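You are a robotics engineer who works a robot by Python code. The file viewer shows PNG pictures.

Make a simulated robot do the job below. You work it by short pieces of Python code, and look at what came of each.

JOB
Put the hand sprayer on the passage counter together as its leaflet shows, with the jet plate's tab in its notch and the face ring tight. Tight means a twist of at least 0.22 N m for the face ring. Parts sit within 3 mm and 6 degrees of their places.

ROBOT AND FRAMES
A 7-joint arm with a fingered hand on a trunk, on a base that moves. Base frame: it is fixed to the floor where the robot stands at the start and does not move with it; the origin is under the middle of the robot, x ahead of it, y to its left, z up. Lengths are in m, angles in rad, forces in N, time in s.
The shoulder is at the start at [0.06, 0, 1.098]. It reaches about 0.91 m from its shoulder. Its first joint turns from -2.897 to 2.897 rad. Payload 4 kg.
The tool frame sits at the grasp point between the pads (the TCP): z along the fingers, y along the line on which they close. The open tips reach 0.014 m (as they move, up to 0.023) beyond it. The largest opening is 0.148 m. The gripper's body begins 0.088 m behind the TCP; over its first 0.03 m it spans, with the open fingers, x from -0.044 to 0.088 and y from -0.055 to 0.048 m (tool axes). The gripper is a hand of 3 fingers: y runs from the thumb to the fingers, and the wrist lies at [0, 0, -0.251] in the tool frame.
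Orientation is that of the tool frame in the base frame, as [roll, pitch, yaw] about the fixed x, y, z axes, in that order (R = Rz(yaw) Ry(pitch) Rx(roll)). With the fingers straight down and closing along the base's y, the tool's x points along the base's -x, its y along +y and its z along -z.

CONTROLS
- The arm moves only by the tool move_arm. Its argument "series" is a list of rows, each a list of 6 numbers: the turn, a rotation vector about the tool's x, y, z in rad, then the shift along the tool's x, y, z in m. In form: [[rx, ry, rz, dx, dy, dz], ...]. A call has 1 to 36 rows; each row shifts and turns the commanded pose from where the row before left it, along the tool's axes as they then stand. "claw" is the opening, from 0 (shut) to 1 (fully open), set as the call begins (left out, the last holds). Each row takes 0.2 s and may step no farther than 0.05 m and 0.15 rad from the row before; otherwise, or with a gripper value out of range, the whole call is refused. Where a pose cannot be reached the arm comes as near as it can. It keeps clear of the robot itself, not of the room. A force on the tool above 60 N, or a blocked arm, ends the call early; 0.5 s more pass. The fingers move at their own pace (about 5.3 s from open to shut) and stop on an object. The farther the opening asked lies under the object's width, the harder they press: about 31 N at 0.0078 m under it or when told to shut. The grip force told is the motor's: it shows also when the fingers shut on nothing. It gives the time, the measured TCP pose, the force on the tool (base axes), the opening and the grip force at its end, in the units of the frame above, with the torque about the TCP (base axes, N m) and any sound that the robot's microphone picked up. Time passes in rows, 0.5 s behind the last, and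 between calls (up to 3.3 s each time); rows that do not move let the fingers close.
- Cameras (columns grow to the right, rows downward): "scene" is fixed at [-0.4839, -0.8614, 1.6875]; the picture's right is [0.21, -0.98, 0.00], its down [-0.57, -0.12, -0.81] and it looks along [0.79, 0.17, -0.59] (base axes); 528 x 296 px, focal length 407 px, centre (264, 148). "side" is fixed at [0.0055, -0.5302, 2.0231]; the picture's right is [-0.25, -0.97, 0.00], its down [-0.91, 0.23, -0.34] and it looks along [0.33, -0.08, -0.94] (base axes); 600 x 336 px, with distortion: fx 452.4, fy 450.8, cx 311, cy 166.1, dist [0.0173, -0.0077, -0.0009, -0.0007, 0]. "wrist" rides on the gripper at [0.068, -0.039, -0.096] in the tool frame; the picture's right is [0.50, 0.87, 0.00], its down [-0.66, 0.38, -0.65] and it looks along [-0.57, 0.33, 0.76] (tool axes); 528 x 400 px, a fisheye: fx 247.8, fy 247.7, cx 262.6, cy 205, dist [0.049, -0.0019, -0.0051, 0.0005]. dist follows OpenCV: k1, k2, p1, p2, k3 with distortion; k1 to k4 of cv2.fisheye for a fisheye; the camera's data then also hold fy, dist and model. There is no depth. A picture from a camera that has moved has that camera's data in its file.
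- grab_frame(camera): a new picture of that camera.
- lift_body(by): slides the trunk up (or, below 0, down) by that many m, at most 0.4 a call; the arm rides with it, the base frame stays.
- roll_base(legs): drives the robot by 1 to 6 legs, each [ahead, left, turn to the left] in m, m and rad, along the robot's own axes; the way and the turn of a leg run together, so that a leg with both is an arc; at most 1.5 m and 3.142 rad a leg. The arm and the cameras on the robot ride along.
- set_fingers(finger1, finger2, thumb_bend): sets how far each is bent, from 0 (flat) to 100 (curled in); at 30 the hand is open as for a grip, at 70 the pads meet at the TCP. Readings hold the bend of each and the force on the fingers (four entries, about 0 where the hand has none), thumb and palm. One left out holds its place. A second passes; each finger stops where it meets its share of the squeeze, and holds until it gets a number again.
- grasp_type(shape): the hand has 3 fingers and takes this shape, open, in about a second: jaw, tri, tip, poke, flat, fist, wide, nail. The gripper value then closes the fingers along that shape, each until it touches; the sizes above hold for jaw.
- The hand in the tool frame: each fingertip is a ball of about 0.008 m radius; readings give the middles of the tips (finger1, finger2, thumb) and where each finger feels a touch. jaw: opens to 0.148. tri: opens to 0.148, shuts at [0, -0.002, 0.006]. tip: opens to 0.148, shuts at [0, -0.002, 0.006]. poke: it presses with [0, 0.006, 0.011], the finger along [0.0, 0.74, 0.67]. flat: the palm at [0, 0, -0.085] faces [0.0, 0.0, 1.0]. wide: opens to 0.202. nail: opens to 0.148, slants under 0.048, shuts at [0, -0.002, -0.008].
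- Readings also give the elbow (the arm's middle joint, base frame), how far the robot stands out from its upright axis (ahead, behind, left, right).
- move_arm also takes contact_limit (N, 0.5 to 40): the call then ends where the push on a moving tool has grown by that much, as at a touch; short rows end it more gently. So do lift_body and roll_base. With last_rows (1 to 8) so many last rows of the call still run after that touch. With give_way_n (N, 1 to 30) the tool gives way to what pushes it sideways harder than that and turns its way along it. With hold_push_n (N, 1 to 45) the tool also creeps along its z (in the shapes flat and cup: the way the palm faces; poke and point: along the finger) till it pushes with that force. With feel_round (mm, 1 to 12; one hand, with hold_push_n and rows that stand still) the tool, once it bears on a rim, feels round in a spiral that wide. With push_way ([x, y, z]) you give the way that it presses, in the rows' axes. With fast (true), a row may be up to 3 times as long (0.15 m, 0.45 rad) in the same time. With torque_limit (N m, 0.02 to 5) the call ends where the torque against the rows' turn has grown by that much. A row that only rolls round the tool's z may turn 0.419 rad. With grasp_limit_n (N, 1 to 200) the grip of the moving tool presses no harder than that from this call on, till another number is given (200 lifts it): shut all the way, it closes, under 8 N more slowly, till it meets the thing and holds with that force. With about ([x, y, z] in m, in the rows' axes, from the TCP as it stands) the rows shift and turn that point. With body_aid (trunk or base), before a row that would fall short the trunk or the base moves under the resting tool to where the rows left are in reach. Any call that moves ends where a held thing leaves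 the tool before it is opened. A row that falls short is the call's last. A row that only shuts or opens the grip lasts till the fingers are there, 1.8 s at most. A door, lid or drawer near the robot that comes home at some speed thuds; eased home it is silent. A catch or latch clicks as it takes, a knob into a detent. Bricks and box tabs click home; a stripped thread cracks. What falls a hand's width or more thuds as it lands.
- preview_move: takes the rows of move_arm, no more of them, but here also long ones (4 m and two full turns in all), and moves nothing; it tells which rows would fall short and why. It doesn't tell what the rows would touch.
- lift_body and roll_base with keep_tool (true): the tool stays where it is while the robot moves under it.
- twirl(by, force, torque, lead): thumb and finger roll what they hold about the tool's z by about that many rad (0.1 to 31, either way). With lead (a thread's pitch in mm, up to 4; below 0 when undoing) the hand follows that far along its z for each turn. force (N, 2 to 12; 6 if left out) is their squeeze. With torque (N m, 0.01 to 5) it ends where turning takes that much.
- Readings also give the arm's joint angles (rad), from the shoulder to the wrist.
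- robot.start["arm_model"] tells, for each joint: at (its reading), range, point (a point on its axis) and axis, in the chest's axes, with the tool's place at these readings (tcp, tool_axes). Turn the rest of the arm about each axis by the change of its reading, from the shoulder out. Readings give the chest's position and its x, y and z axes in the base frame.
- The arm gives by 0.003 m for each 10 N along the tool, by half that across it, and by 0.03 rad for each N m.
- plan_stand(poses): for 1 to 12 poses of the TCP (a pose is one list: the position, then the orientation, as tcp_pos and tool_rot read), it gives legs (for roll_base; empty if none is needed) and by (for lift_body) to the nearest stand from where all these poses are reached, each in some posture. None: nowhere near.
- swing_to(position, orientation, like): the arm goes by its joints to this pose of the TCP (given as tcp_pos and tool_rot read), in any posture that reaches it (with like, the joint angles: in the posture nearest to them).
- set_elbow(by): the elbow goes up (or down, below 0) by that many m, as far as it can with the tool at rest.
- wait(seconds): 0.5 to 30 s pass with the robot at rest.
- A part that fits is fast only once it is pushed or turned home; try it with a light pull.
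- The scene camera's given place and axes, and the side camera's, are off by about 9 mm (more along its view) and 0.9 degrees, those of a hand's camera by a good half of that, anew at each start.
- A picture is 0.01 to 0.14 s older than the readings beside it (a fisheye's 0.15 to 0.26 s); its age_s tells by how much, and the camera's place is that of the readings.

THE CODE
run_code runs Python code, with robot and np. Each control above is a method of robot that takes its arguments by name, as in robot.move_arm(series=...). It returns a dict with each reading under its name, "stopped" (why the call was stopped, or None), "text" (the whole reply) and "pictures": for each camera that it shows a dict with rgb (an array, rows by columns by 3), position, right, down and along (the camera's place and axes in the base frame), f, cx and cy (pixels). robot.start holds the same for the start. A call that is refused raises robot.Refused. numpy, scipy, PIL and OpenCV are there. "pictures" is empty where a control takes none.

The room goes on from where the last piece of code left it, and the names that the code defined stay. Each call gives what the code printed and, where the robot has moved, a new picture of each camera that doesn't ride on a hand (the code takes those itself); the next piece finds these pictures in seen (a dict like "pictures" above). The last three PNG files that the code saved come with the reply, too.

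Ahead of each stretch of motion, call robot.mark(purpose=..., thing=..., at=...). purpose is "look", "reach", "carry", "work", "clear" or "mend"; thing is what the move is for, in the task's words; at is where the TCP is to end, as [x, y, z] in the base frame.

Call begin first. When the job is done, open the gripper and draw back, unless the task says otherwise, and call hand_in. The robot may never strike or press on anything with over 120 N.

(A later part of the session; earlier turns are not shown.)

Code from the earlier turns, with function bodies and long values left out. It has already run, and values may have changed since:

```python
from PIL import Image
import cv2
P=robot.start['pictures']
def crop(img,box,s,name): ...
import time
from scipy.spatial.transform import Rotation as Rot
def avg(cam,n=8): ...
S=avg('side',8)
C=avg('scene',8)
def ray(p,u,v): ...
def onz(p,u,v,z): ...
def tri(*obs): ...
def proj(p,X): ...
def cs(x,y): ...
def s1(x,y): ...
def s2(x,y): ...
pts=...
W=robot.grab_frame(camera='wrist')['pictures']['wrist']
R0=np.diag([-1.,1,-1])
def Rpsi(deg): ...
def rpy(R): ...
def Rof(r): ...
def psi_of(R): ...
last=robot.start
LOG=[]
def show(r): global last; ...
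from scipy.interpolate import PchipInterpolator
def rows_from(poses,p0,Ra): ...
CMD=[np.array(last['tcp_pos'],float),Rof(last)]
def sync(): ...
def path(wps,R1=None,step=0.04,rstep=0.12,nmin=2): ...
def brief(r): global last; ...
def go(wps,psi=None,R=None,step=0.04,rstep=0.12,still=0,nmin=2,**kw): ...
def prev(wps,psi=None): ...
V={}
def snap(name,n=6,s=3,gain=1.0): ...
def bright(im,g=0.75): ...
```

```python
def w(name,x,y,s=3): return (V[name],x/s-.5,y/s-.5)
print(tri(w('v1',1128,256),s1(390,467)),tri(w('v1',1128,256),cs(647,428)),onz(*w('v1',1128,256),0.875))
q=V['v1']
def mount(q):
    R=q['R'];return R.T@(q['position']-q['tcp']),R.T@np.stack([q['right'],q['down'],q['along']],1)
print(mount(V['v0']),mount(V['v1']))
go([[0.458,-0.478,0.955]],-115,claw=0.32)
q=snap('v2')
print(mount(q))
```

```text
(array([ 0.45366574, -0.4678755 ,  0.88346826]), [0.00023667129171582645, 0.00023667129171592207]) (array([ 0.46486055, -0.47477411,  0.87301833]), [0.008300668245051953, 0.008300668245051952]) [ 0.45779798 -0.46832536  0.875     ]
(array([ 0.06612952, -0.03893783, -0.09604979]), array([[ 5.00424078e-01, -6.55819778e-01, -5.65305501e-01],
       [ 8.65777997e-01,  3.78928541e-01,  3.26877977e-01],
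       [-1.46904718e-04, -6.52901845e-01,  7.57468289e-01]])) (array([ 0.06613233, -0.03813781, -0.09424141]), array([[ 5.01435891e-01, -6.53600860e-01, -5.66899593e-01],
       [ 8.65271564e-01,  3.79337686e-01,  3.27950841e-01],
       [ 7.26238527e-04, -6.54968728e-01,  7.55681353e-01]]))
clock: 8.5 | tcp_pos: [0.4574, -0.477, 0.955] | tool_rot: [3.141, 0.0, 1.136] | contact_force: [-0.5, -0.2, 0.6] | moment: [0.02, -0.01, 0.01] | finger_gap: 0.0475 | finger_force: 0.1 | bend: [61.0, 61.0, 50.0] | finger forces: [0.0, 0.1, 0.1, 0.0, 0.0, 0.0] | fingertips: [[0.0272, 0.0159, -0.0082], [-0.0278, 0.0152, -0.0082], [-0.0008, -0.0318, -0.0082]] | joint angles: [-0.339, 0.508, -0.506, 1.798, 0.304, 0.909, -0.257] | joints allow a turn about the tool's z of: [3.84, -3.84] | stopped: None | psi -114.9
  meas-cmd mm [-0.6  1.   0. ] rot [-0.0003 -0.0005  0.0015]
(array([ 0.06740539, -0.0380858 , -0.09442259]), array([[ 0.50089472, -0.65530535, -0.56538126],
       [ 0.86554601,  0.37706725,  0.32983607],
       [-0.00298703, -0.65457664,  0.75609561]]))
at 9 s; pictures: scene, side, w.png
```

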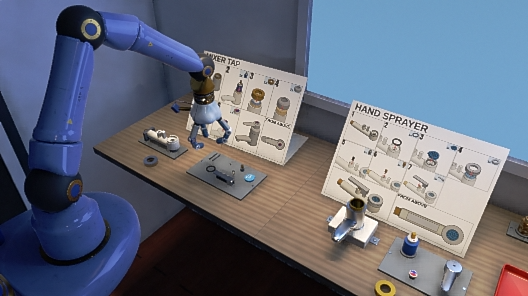

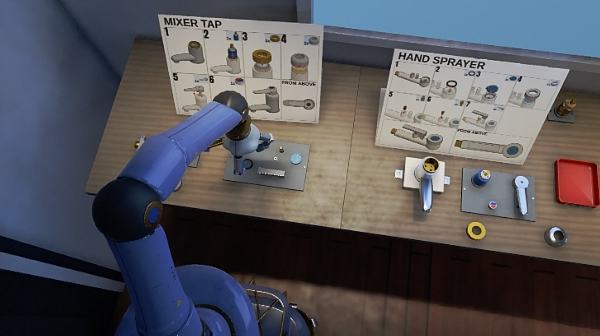

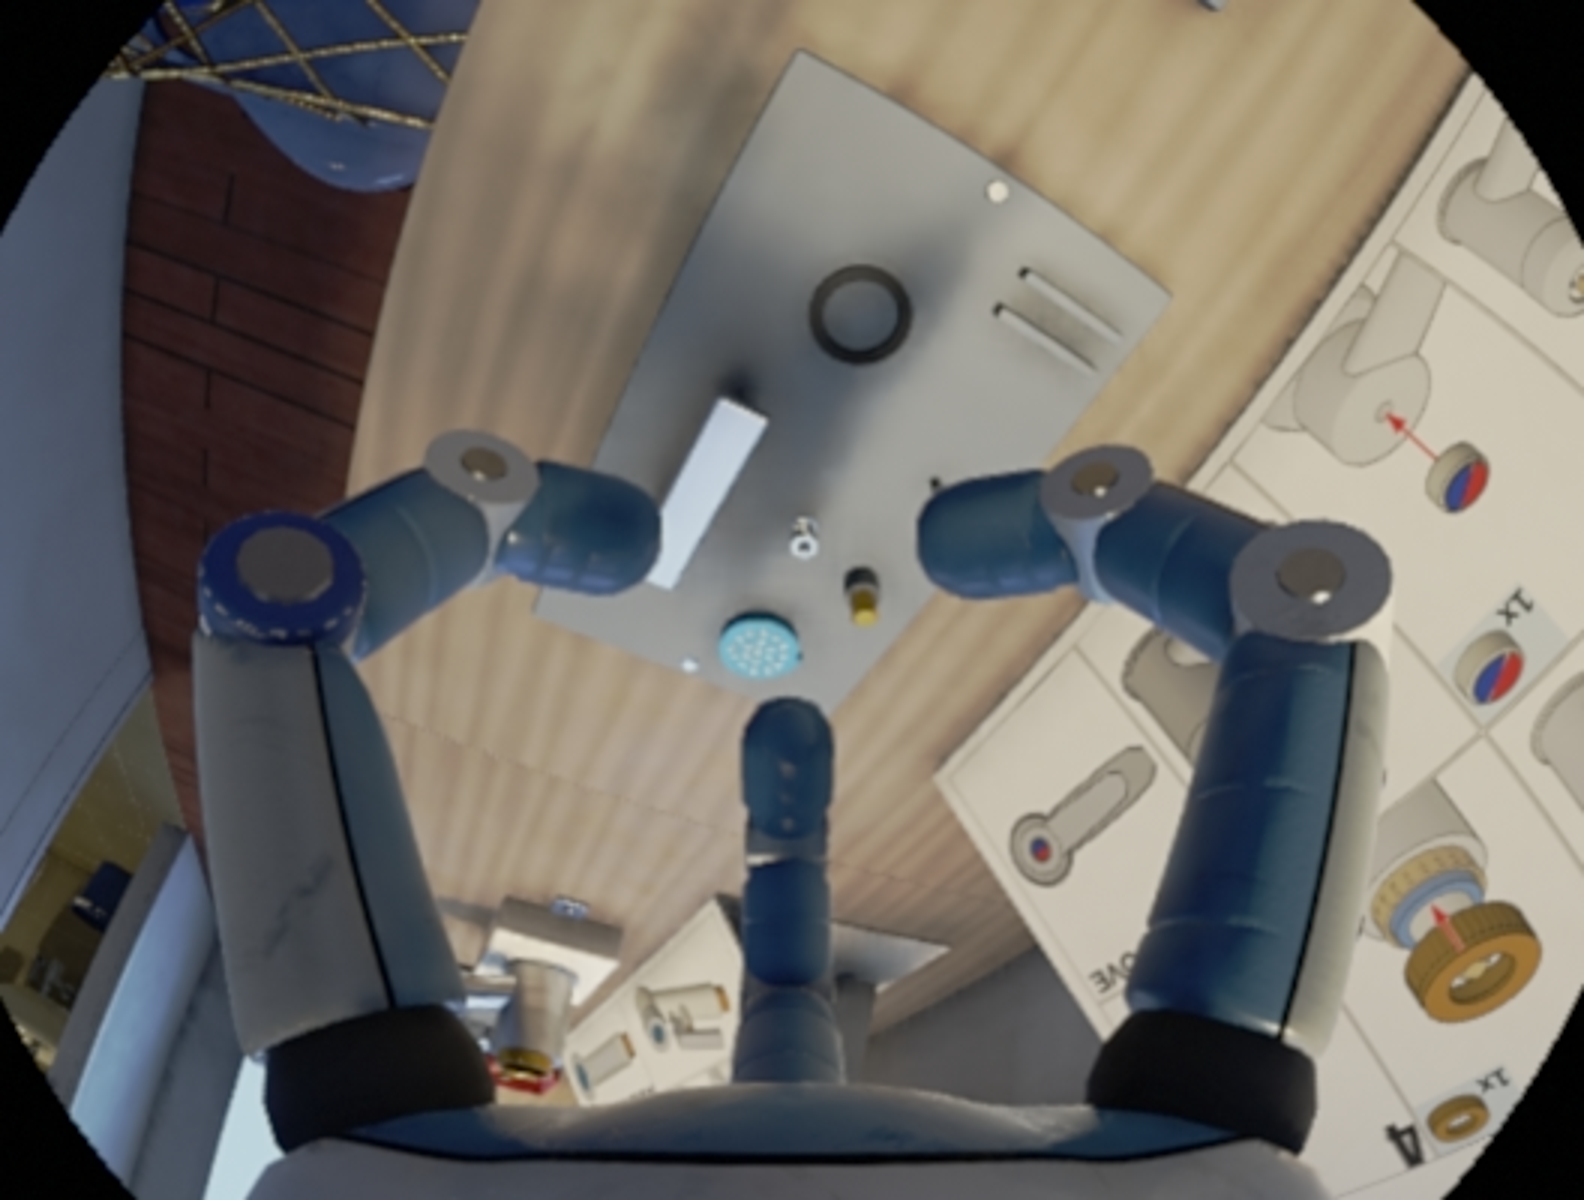

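```python
def Rc(q): return np.stack([q['right'],q['down'],q['along']],1)
for k in ['v0','v1','v2']: print(k,V[k]['position'],Rc(V[k]).round(4).tolist())
for k in ['v1','v2']:
    q=V[k];p,R=q['cmd'];print(k,R.T@(q['position']-p),(R.T@Rc(q)).round(4).tolist())
crop(bright(V['v2']['rgb']),(200,120,320,240),10,'a.png')
crop(bright(V['v1']['rgb']),(240,10,450,210),6,'b.png')
crop(bright(V['v2']['rgb']),(170,5,400,245),5,'c.png')
```

```text
v0 [-0.11   -0.5795  1.2015] [[-0.1331, 0.7512, 0.6466], [0.9911, 0.1002, 0.0876], [0.001, 0.6524, -0.7579]]
v1 [ 0.3348 -0.4606  1.1171] [[0.9386, 0.262, 0.2248], [0.3452, -0.7112, -0.6124], [-0.0006, 0.6524, -0.7579]]
v2 [ 0.4512 -0.3998  1.0494] [[0.996, 0.0656, 0.0614], [0.0897, -0.753, -0.6519], [0.0035, 0.6548, -0.7559]]
v1 [ 0.06889376 -0.03773658 -0.0971    ] [[0.5029, -0.6549, -0.5641], [0.8644, 0.3815, 0.3277], [0.0006, -0.6524, 0.7579]]
v2 [ 0.06799946 -0.03921164 -0.0944    ] [[0.5022, -0.6547, -0.5649], [0.8648, 0.3777, 0.3312], [-0.0035, -0.6548, 0.7559]]
at 9 s; pictures: a.png, b.png, c.png
```

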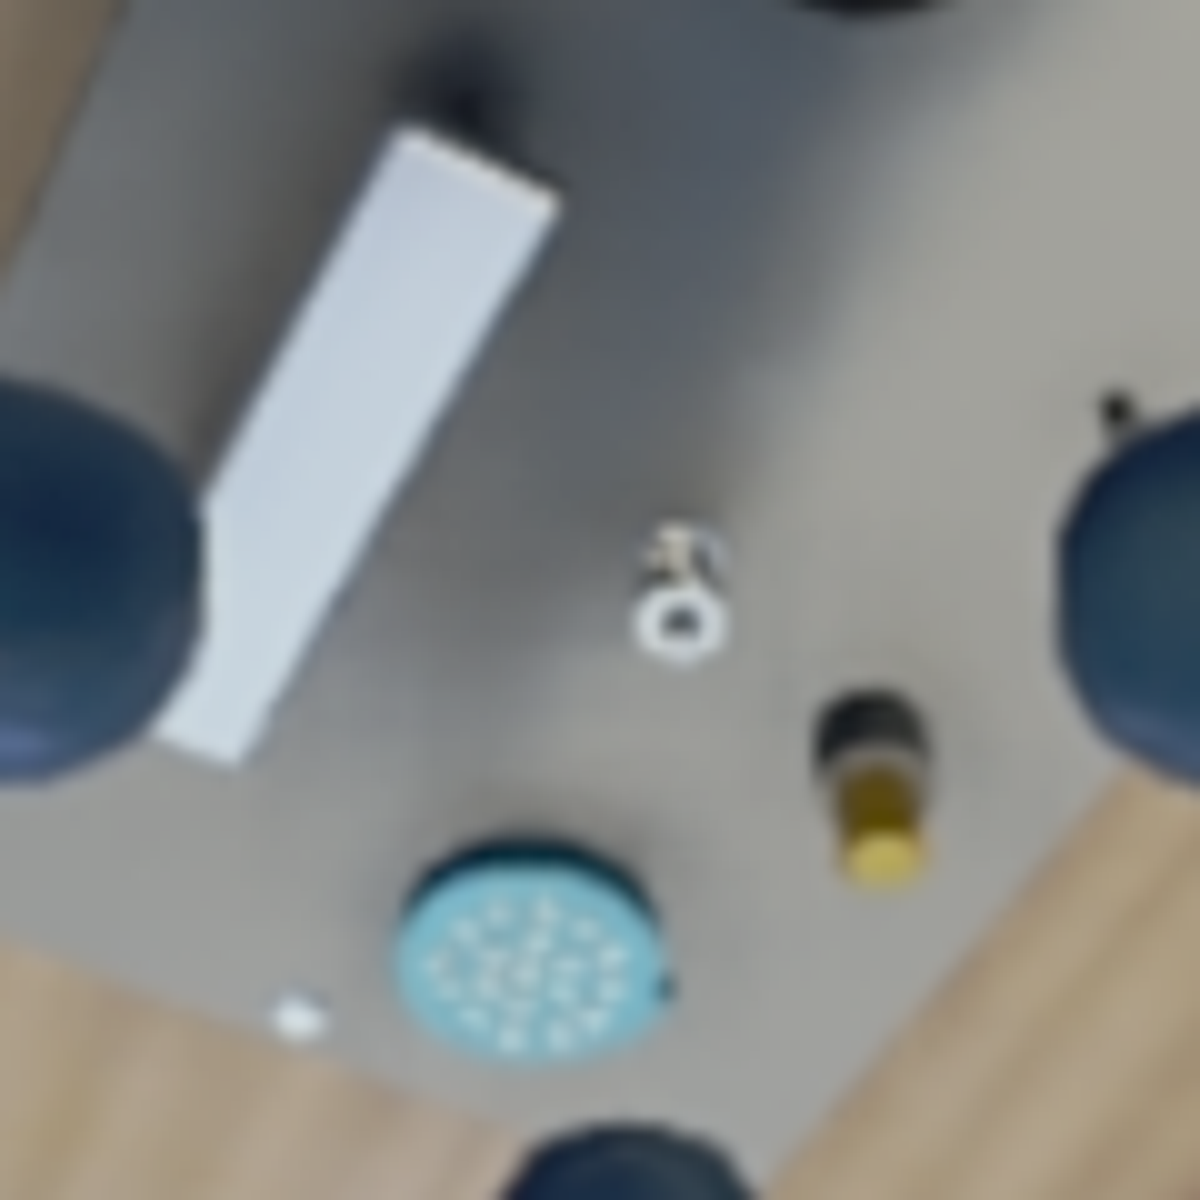

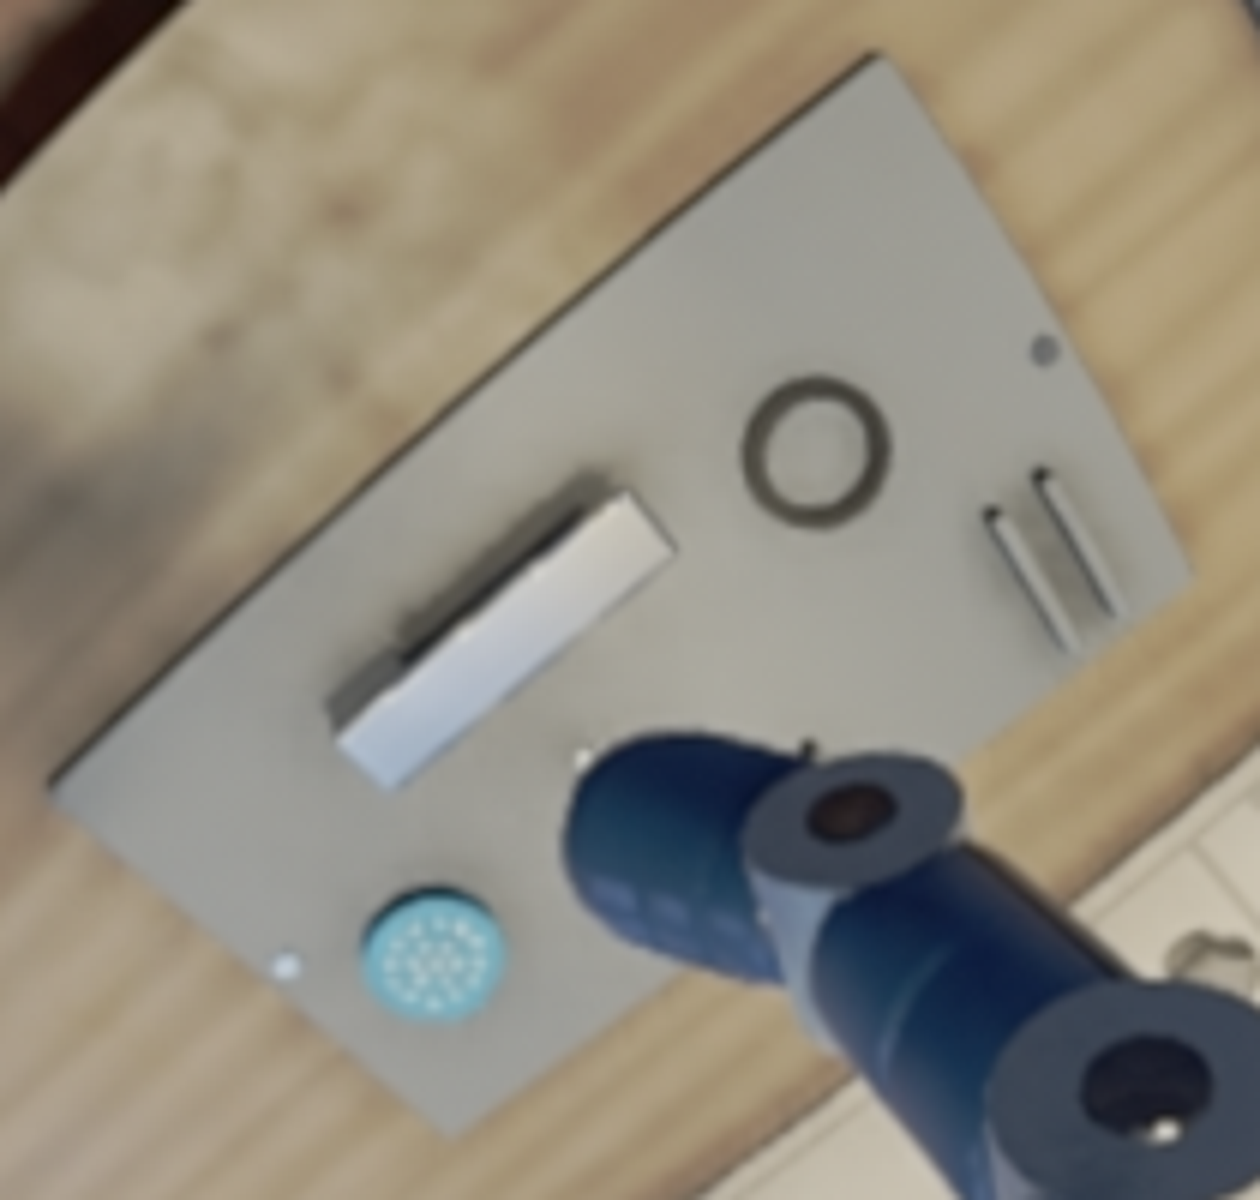

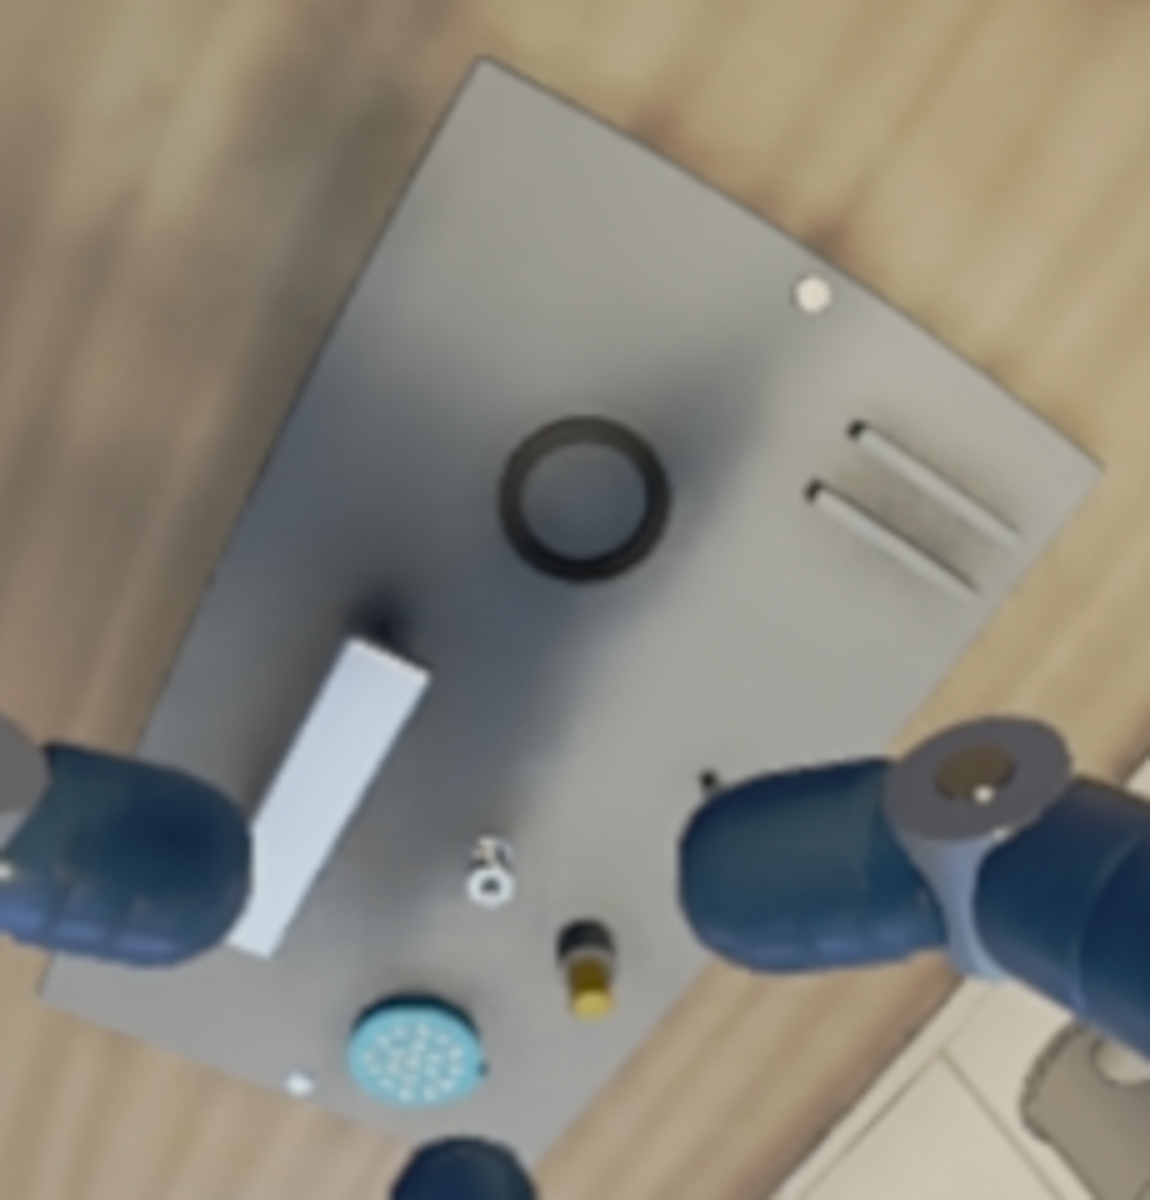

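```python
from scipy.optimize import least_squares
OBS={}
def ob(view,box,s,**pts):
    for k,(x,y) in pts.items(): OBS[(view,k)]=(box[0]+x/s-.5,box[1]+y/s-.5)
ob('v1',(240,10),6,mat_fl=(881,54),mat_fr=(50,794),mat_br=(452,1139),mat_bl=(1195,574),scr_l=(1044,350),scr_r=(286,966),seal=(816,452),jet=(435,961),
   lev_fl=(628,491),lev_bl=(677,549),lev_fr=(336,740),lev_br=(389,793),pin=(809,747),rail1=(1041,475),rail2=(992,515))
ob('v2',(170,5),5,mat_fl=(483,56),mat_fr=(38,993),mat_bl=(1105,466),scr_l=(812,294),scr_r=(299,1084),seal=(584,498),jet=(416,1060),
   lev_fl=(352,637),lev_bl=(431,675),lev_br=(269,959),pin=(709,780),rail1=(857,430),rail2=(814,490))
def orth(M):
    u,s,vt=np.linalg.svd(M);return u@vt
Mn_R=orth(sum(mount(V[k])[1] for k in V)); Mn_t=np.array([0.0678,-0.039,-0.0958])
print(Mn_R.round(4))
def camat(q,p,R,t,Rm):
    c={k:q[k] for k in ('f','fy','cx','cy','dist','model','rgb')};M=R@Rm
    c['position']=p+R@t;c['right'],c['down'],c['along']=M.T;c['tcp']=p;c['R']=R;return c
def tipring(c,ctr,r=0.008,n=40):
    d=ctr-c['position'];L=np.linalg.norm(d);d/=L;a=np.cross(d,[0,1,0.3]);a/=np.linalg.norm(a);b=np.cross(d,a)
    th=np.linspace(0,2*np.pi,n);al=np.arcsin(r/L)
    return proj(c,c['position']+np.cos(al)*d+np.sin(al)*(np.outer(np.cos(th),a)+np.outer(np.sin(th),b)))
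def overlay(rgb,box,s,curves,name,g=0.7):
    im=np.array(Image.fromarray(bright(rgb,g).astype(np.uint8)).crop(box).resize(((box[2]-box[0])*s,(box[3]-box[1])*s),Image.BICUBIC))
    cols=[(255,0,0),(0,255,0),(255,255,0),(255,0,255),(0,255,255),(0,0,255)]
    for i,cv in enumerate(curves):
        pp=((np.array(cv)+.5-box[:2])*s).round().astype(np.int32)
        if len(pp)==1: cv2.drawMarker(im,tuple(int(a) for a in pp[0]),cols[i%6],cv2.MARKER_CROSS,12,1)
        else: cv2.polylines(im,[pp],False,cols[i%6],1,cv2.LINE_AA)
    Image.fromarray(im).save(name)
for k,n in zip(['v0','v1','v2'],'abc'):
    c=camat(V[k],np.zeros(3),np.eye(3),Mn_t,Mn_R)
    overlay(V[k]['rgb'],(80,90,450,300),4,[tipring(c,t) for t in V[k]['tips']],n+'.png',0.55)
for k in sorted({k for v,k in OBS}):
    o=[(V[v],*OBS[(v,k)]) for v in V if (v,k) in OBS]
    if len(o)>1: x,e=tri(*o);print(k,x.round(4),np.round(e,4))
```

```text
[[ 5.009e-01 -6.549e-01 -5.658e-01]
 [ 8.655e-01  3.784e-01  3.282e-01]
 [-8.000e-04 -6.541e-01  7.564e-01]]
jet [ 0.4591 -0.6054  0.8344] [0.0009 0.0009]
lev_bl [ 0.4549 -0.4973  0.8492] [0.0008 0.0008]
lev_br [ 0.426  -0.5654  0.8488] [0.001 0.001]
lev_fl [ 0.4408 -0.4913  0.849 ] [0.001 0.001]
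mat_bl [ 0.5798 -0.4465  0.8276] [0.0013 0.0013]
mat_fl [ 0.4545 -0.3934  0.8275] [0.0009 0.0009]
mat_fr [ 0.3652 -0.6002  0.8257] [0.0014 0.0014]
pin [ 0.5149 -0.5259  0.8286] [0.0012 0.0012]
rail1 [ 0.5268 -0.4484  0.8322] [0.0013 0.0013]
rail2 [ 0.5218 -0.4612  0.8314] [0.0015 0.0015]
scr_l [ 0.5142 -0.4259  0.8295] [0.001 0.001]
scr_r [ 0.4302 -0.6227  0.8276] [0.0008 0.0008]
seal [ 0.4803 -0.4689  0.829 ] [0.0012 0.0012]
at 9 s; pictures: a.png, b.png, c.png
```

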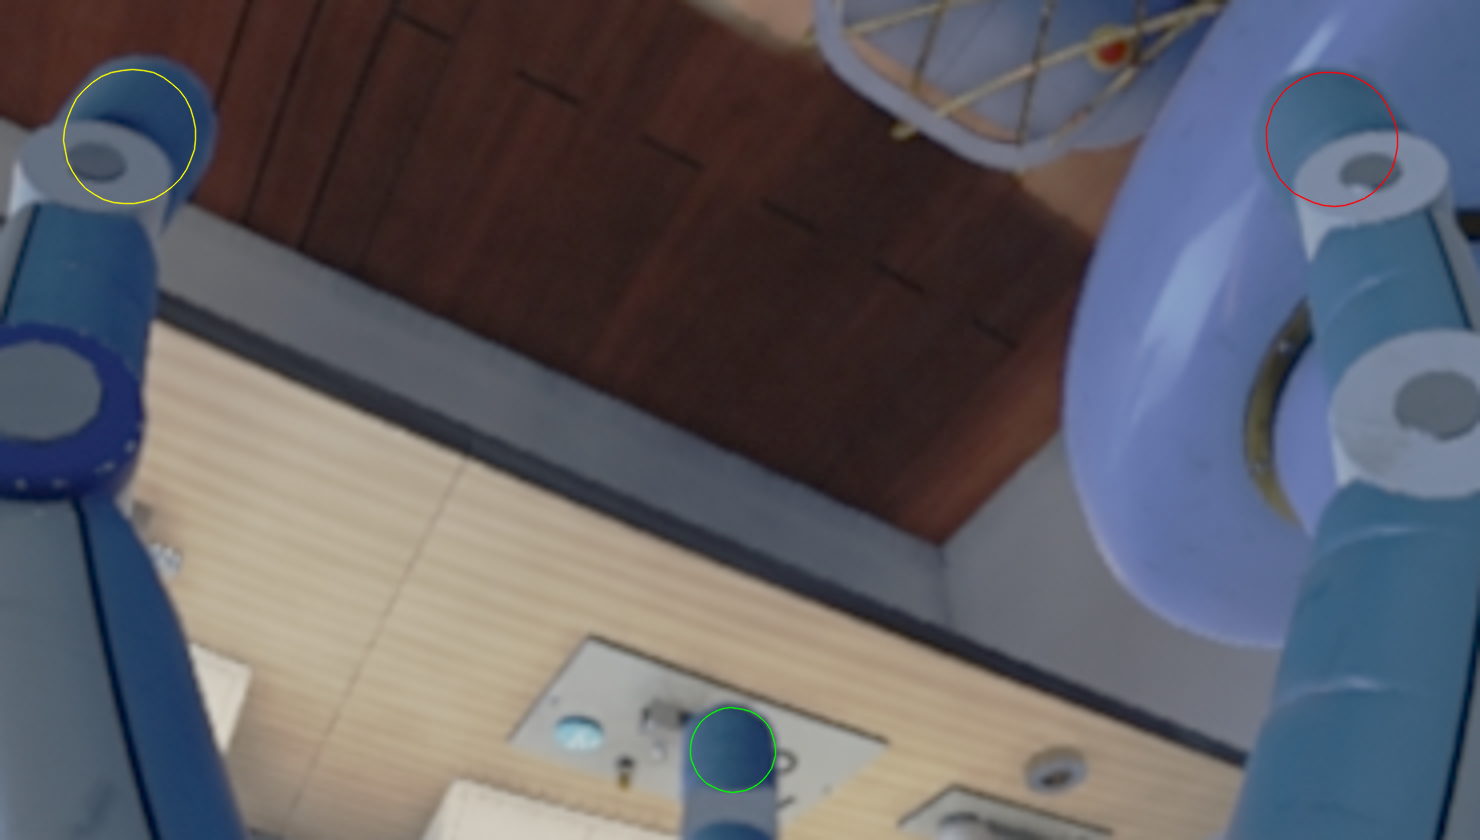

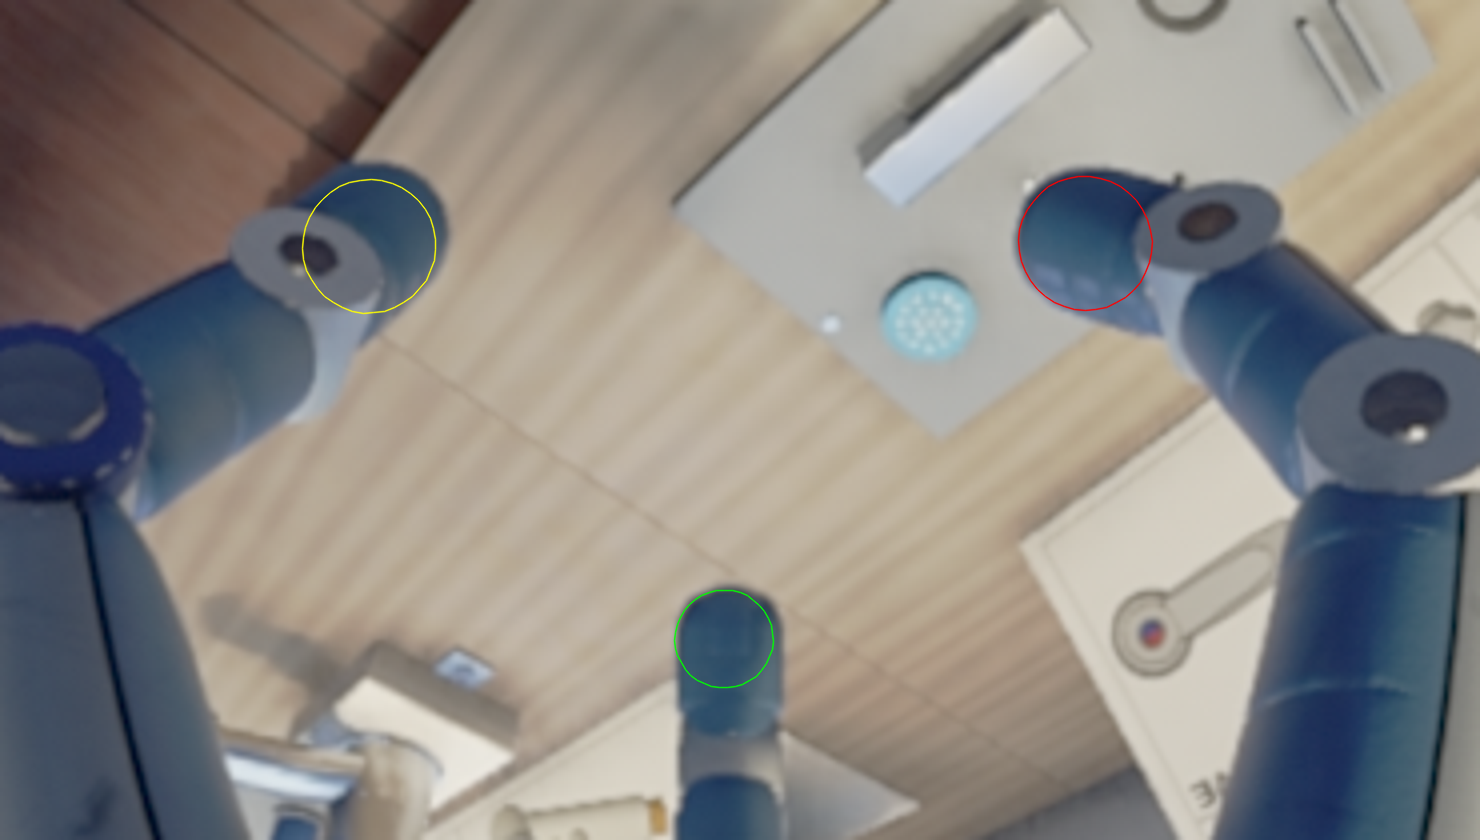

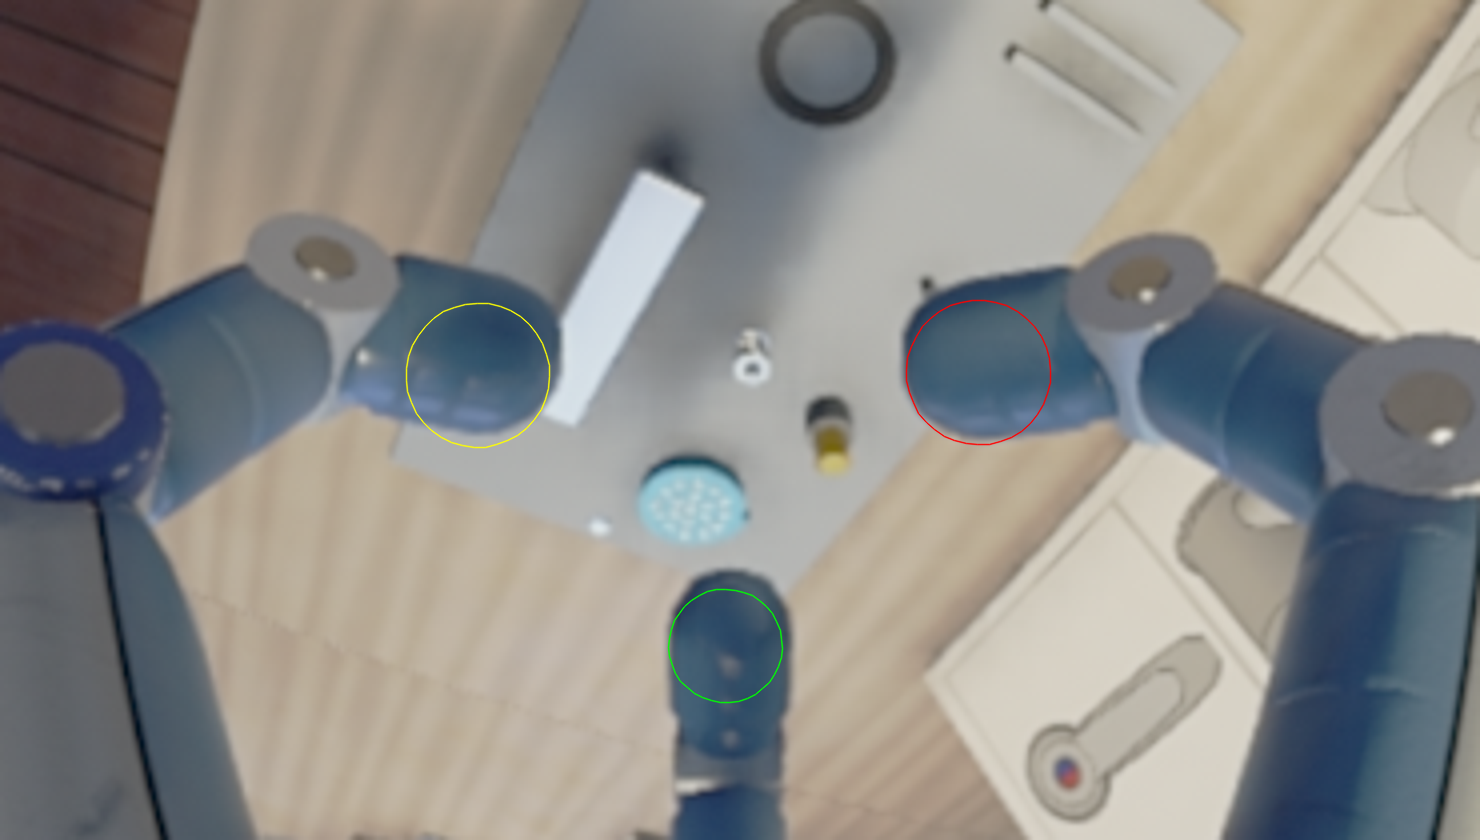

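```python
q=dict(W);q['rgb']=(W['rgb'].astype(float)+P['wrist']['rgb'])/2;q['tcp']=np.array(robot.start['tcp_pos']);q['R']=Rof(robot.start);q['tips']=np.array(robot.start['fingertips']);q['gap']=0.1482;q['cmd']=None;V['vs']=q
crop(bright(V['v0']['rgb'],.6),(195,235,375,315),8,'a.png')
crop(bright(V['vs']['rgb'],.6),(35,130,235,300),7,'b.png')
crop(bright(V['v0']['rgb'],.6),(0,0,528,400),3,'c.png')
```

```text
at 9 s; pictures: a.png, b.png, c.png
```

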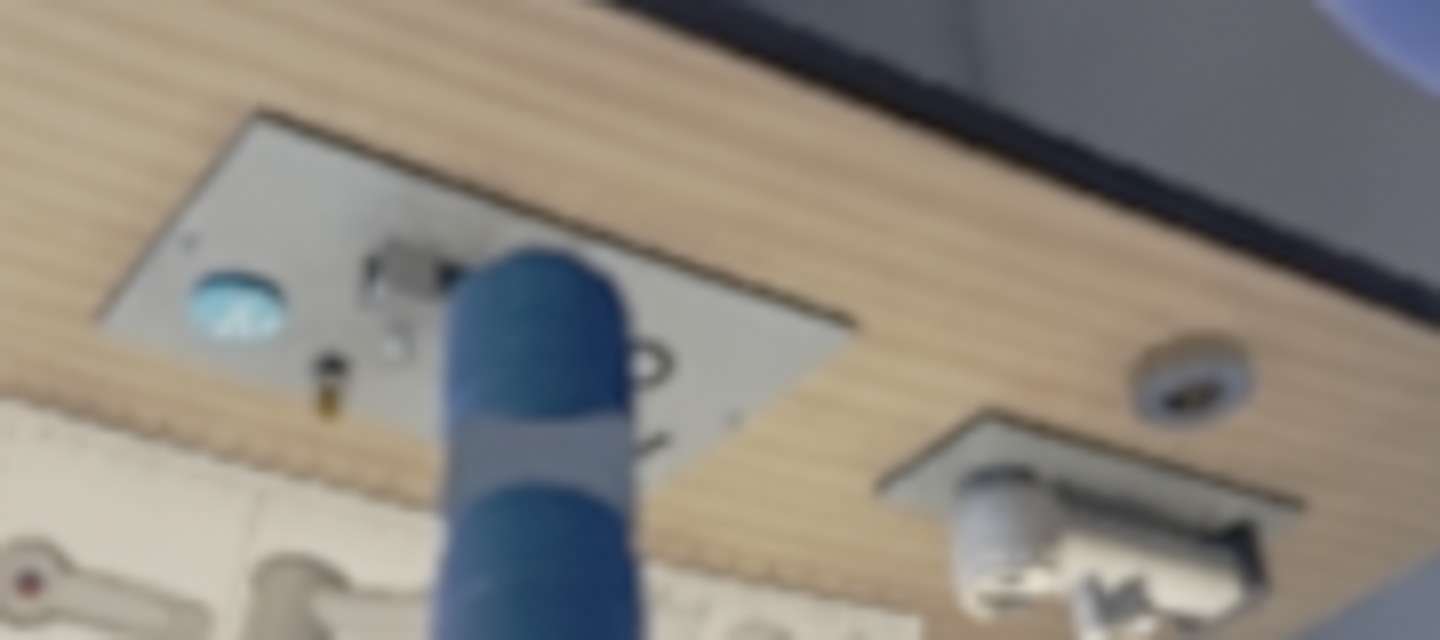

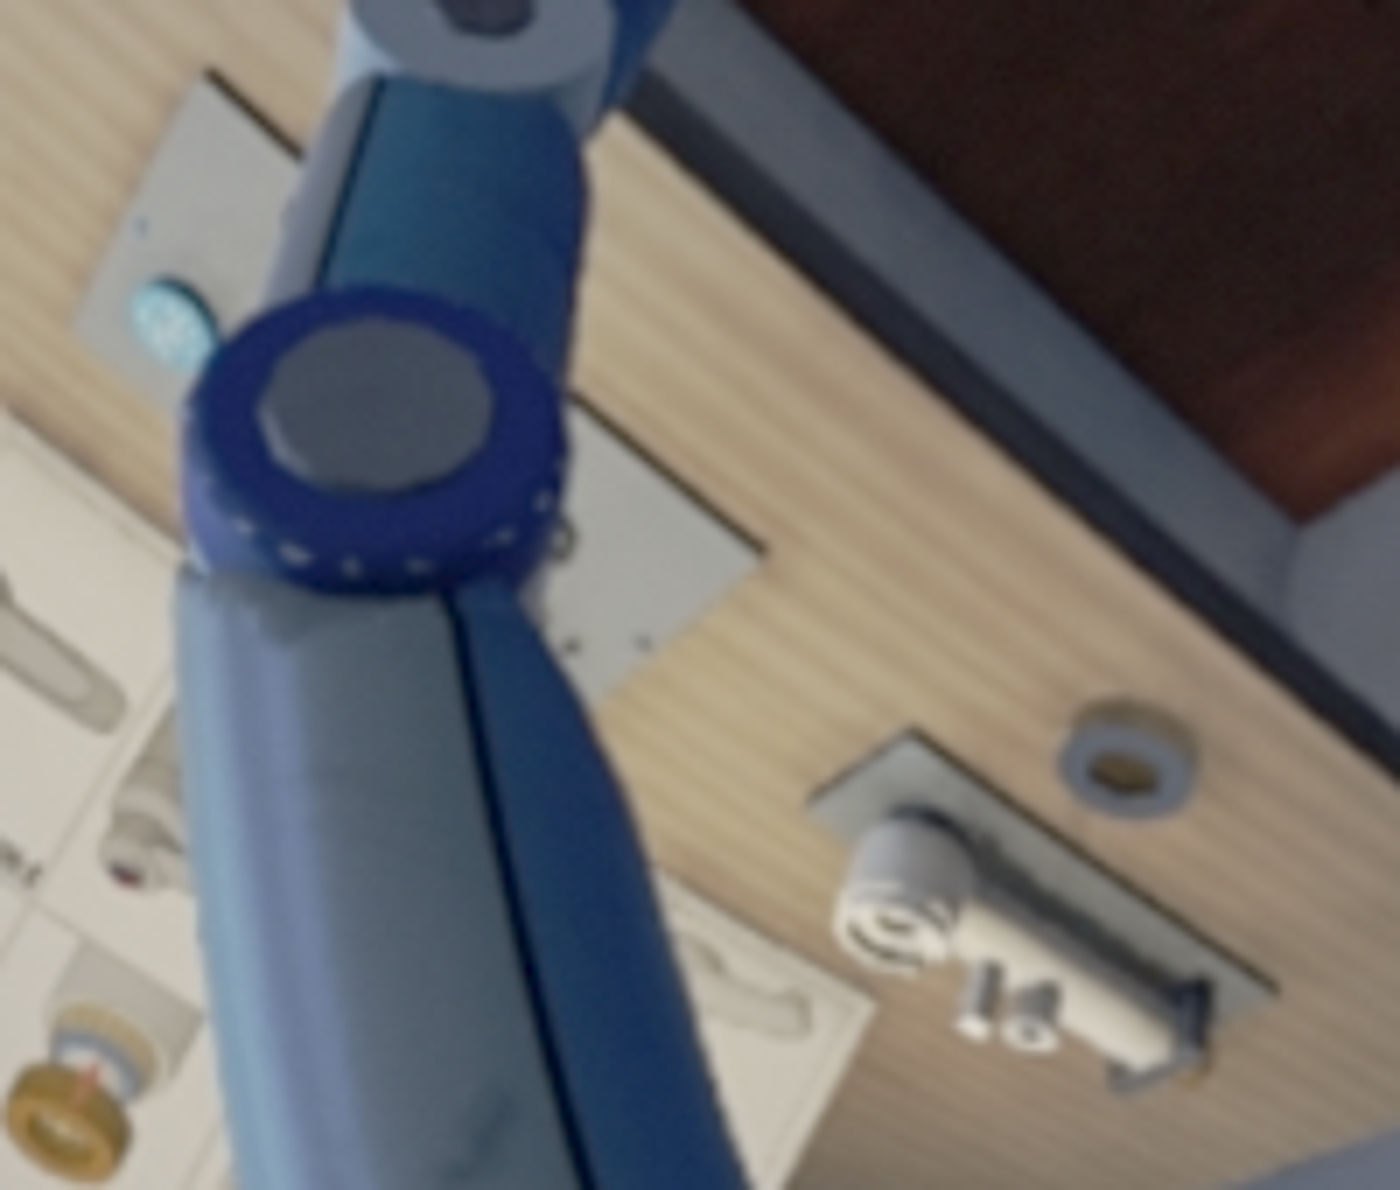

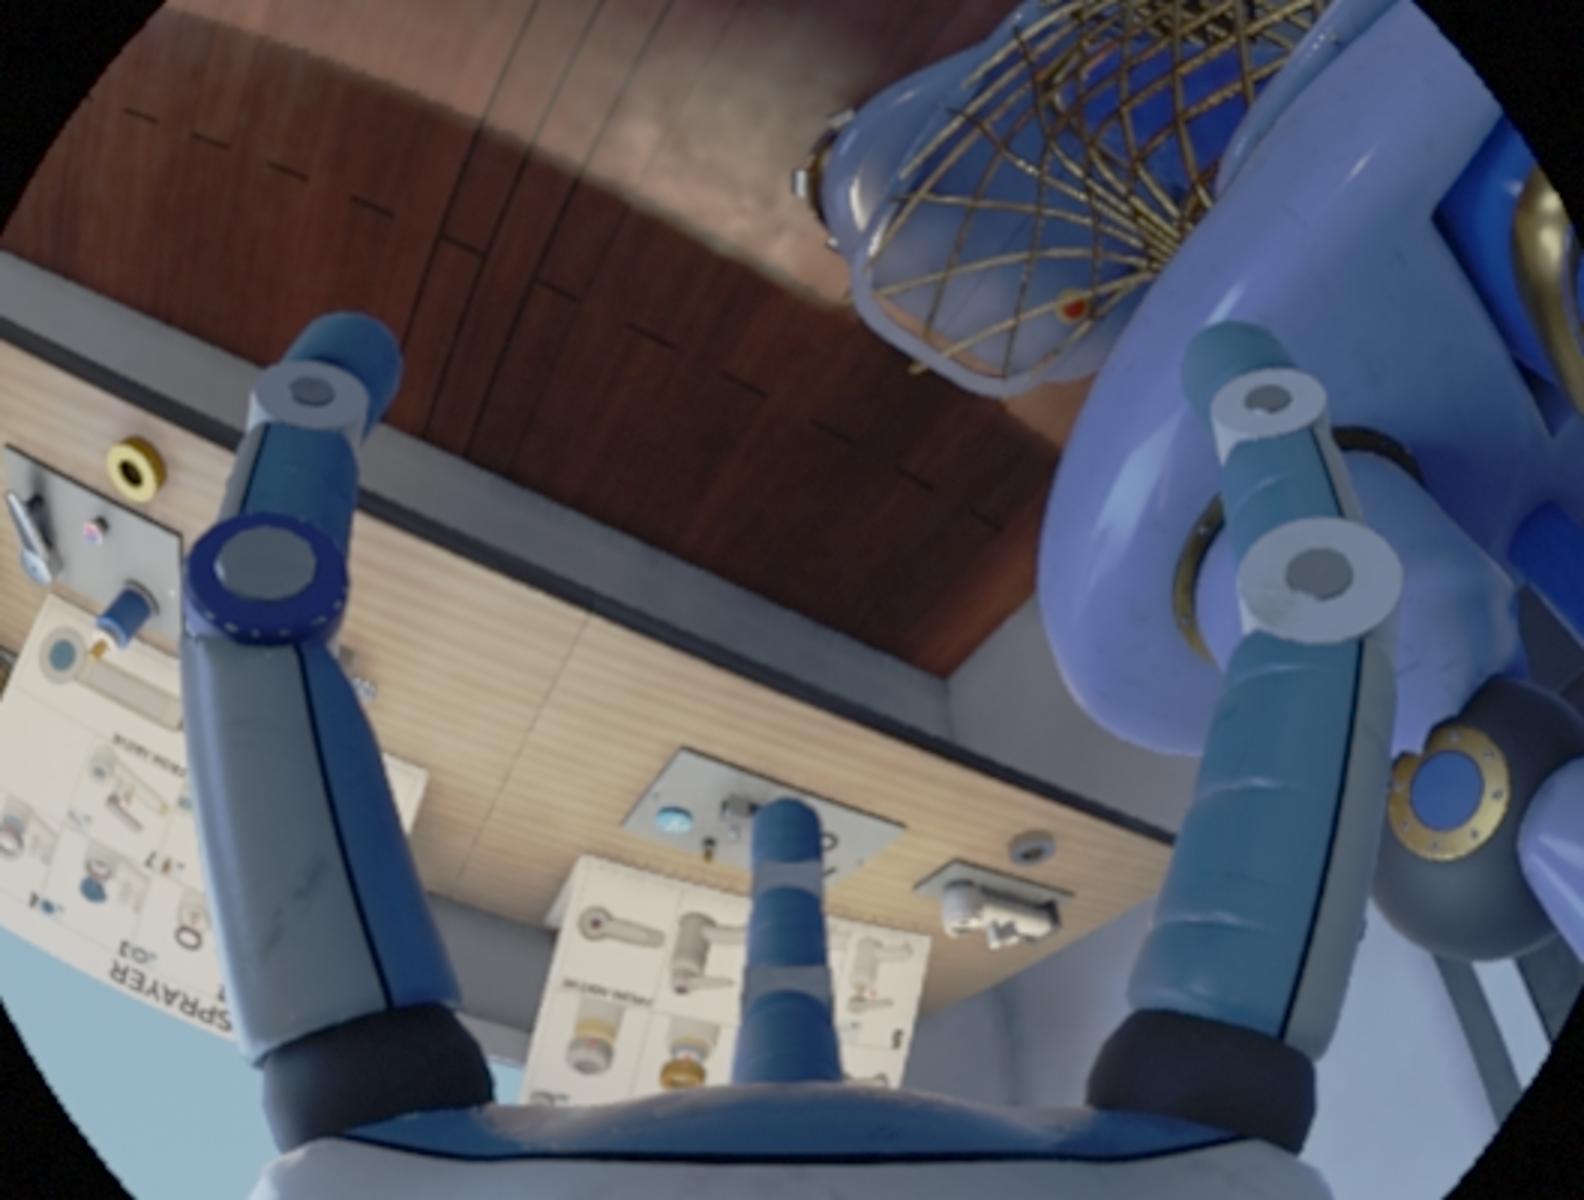

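```python
ob('v0',(195,235),8,mat_fr=(257,118),mat_fl=(860,330),mat_br=(95,326),scr_r=(188,243),scr_l=(733,420),jet=(238,311),plunger=(328,410),pl_fr=(988,416),pl_br=(877,496),pl_fl=(1308,510),ring=(1193,393))
ob('vs',(35,130),7,mat_fr=(205,73),mat_fl=(765,556),mat_br=(74,330),scr_r=(140,228),scr_l=(642,645),jet=(170,326),pl_fr=(912,733),pl_br=(808,807),pl_fl=(1277,995),ring=(1127,770),head=(894,930),bore=(1030,1030),post=(975,1024))
ob('v2',(200,120),10,plunger=(883,860),spring=(680,622))
ob('v1',(0,0),3,pl_br=(1403,139))
for k in ['mat_fl','mat_fr','mat_br','mat_bl','seal','jet','plunger','spring','ring','head','bore','post','pl_fr','pl_br','pl_fl']:
    OBS[('C',k)]=pts[k][0][1:];OBS[('S',k)]=pts[k][1][1:]
FIX={'C':C,'S':S}
SIG={}
for v in ['C','S','vs']:
    for k in ['head','bore','post']: SIG[(v,k)]=1.0
TOOLOBS=[]  # (tool point, pixel, sigma px)
ZPRI={}
XPRI={}
PLANE=['mat_fl','mat_fr','mat_br','mat_bl']
def BA(verbose=True):
    global CAM,X,Mt,MR
    vs=[v for v in V if any(a==v for a,b in OBS)]
    cnt={}
    for v,k in OBS: cnt[k]=cnt.get(k,0)+1
    ks=[k for k in cnt if cnt[k]>1]
    allv={**V,**FIX}
    x0=np.r_[np.zeros(6+6*len(vs)+12),np.concatenate([tri(*[(allv[v],*OBS[(v,k)]) for v in allv if (v,k) in OBS])[0] for k in ks])]
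    byv={v:[k for k in ks if (v,k) in OBS] for v in vs+list(FIX)}
    def unpack(x):
        t=Mn_t+x[:3];Rm=Rot.from_rotvec(x[3:6]).as_matrix()@Mn_R;cams={};res=[x[:3]/0.003,x[3:6]/0.006]
        for i,v in enumerate(vs):
            d=x[6+6*i:12+6*i];q=V[v];p=q['tcp']+d[:3];R=Rot.from_rotvec(d[3:]).as_matrix()@q['R']
            cams[v]=camat(q,p,R,t,Rm)
            res+=[d[:3]/0.0007,d[3:]/0.0015,(p+R@Mn_t-q['position'])/0.0007,Rot.from_matrix(R@Mn_R@orth(Rc(q)).T).as_rotvec()/0.0015]
        o=6+6*len(vs)
        for i,v in enumerate(FIX):
            d=x[o+6*i:o+6+6*i];c=dict(FIX[v]);c['position']=c['position']+d[:3];c['right'],c['down'],c['along']=(Rot.from_rotvec(d[3:]).as_matrix()@Rc(FIX[v])).T;cams[v]=c
            res+=[d[:3]/0.009,d[3:]/0.012]
        return t,Rm,cams,dict(zip(ks,x[o+12:].reshape(-1,3))),res
    def f(x):
        t,Rm,cams,Xs,res=unpack(x)
        for v,kk in byv.items():
            if kk: res.append(((proj(cams[v],[Xs[k] for k in kk])-[OBS[(v,k)] for k in kk])/np.array([SIG.get((v,k),0.35) for k in kk])[:,None]).ravel())
        zs=np.array([Xs[k][2] for k in PLANE]);res.append((zs-zs.mean())/0.0002)
        c0=camat(V['v1'],np.zeros(3),np.eye(3),t,Rm)
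        for P_,uv,sg in TOOLOBS: res.append((proj(c0,P_)[0]-uv)/sg)
        for k,(z,sg) in ZPRI.items(): res.append([(Xs[k][2]-z)/sg])
        for k,(z,sg) in XPRI.items(): res.append((Xs[k][:2]-z)/sg)
        return np.concatenate(res)
    s=least_squares(f,x0,x_scale=0.001,loss='soft_l1',f_scale=2,max_nfev=30)
    Mt,MR,CAM,X,_=unpack(s.x);cov=np.linalg.inv(s.jac.T@s.jac);sd=np.sqrt(np.diag(cov))
    print('cost',s.cost,len(s.fun)-len(s.x),'mount',(s.x[:6]*1e3).round(1),'sd',(sd[:6]*1e3).round(1))
    if verbose:
        for i,k in enumerate(ks): print(k,X[k].round(4),(sd[-3*len(ks):][3*i:3*i+3]*1e3).round(1))
        for v in vs: print(v,CAM[v]['tcp'].round(4),((CAM[v]['tcp']-V[v]['tcp'])*1e3).round(1), None if V[v]['cmd'] is None else ((CAM[v]['tcp']-V[v]['cmd'][0])*1e3).round(1))
    for (v,k),uv in OBS.items():
        if k in X:
            e=proj(CAM[v],X[k])[0]-uv
            if np.abs(e).max()>0.9: print('  res',v,k,e.round(1))
t=time.time();BA();print(time.time()-t)
```

```text
cost 31.592478311431876 127 mount [ 2.2 -0.8  0.3  4.6 -2.7 -6.2] sd [1.2 1.3 2.8 2.1 1.8 2.9]
mat_fl [ 0.4532 -0.3897  0.8229] [1.2 1.1 3.1]
mat_fr [ 0.3638 -0.5999  0.8229] [0.8 0.9 3.1]
mat_br [ 0.4926 -0.6546  0.823 ] [1.2 1.2 3.1]
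mat_bl [ 0.5806 -0.443   0.8229] [1.4 1.3 3.1]
scr_l [ 0.5135 -0.4223  0.8266] [1.4 1.2 3.3]
scr_r [ 0.4298 -0.6211  0.8261] [0.9 1.1 3.1]
seal [ 0.4794 -0.4659  0.8265] [1.2 1.1 3.2]
jet [ 0.4587 -0.6037  0.8324] [1.  1.1 3.1]
lev_fl [ 0.4397 -0.4889  0.8469] [1.  1.1 3.2]
lev_bl [ 0.4541 -0.4949  0.8471] [1.1 1.1 3.2]
lev_br [ 0.4253 -0.5634  0.8472] [0.9 1.2 3.2]
pin [ 0.5145 -0.5231  0.8264] [1.3 1.3 3.4]
rail1 [ 0.5264 -0.445   0.829 ] [1.5 1.3 3.5]
rail2 [ 0.5212 -0.4578  0.8285] [1.4 1.3 3.4]
plunger [ 0.4952 -0.5699  0.8468] [1.1 1.2 3.1]
pl_fr [ 0.507  -0.325   0.8232] [2.3 1.4 3.6]
pl_br [ 0.5703 -0.3507  0.8236] [2.1 1.4 3.5]
pl_fl [ 0.5771 -0.1565  0.8251] [3.2 2.  3.9]
ring [ 0.4756 -0.254   0.83  ] [2.5 1.5 3.7]
head [ 0.5523 -0.3073  0.8717] [4.7 2.3 5.3]
bore [ 0.5777 -0.2474  0.8763] [5.  2.6 5.4]
post [ 0.5678 -0.2686  0.8871] [4.8 2.4 5.2]
spring [ 0.4706 -0.5466  0.8383] [1.1 1.2 3.2]
v0 [-0.0331 -0.5686  1.1057] [ 1.  -0.   0.3] [ 1.  -0.   0.3]
v1 [ 0.3606 -0.533   1.0216] [-0.3 -1.  -1. ] [0.6 2.  1.6]
v2 [ 0.4583 -0.4774  0.9542] [ 0.9 -0.4 -0.8] [ 0.3  0.6 -0.8]
vs [ 0.0961 -0.2945  1.1061] [ 0.6 -0.7 -0.3] None
1.5796043872833252
at 9 s; pictures: none, as the robot has not moved
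```

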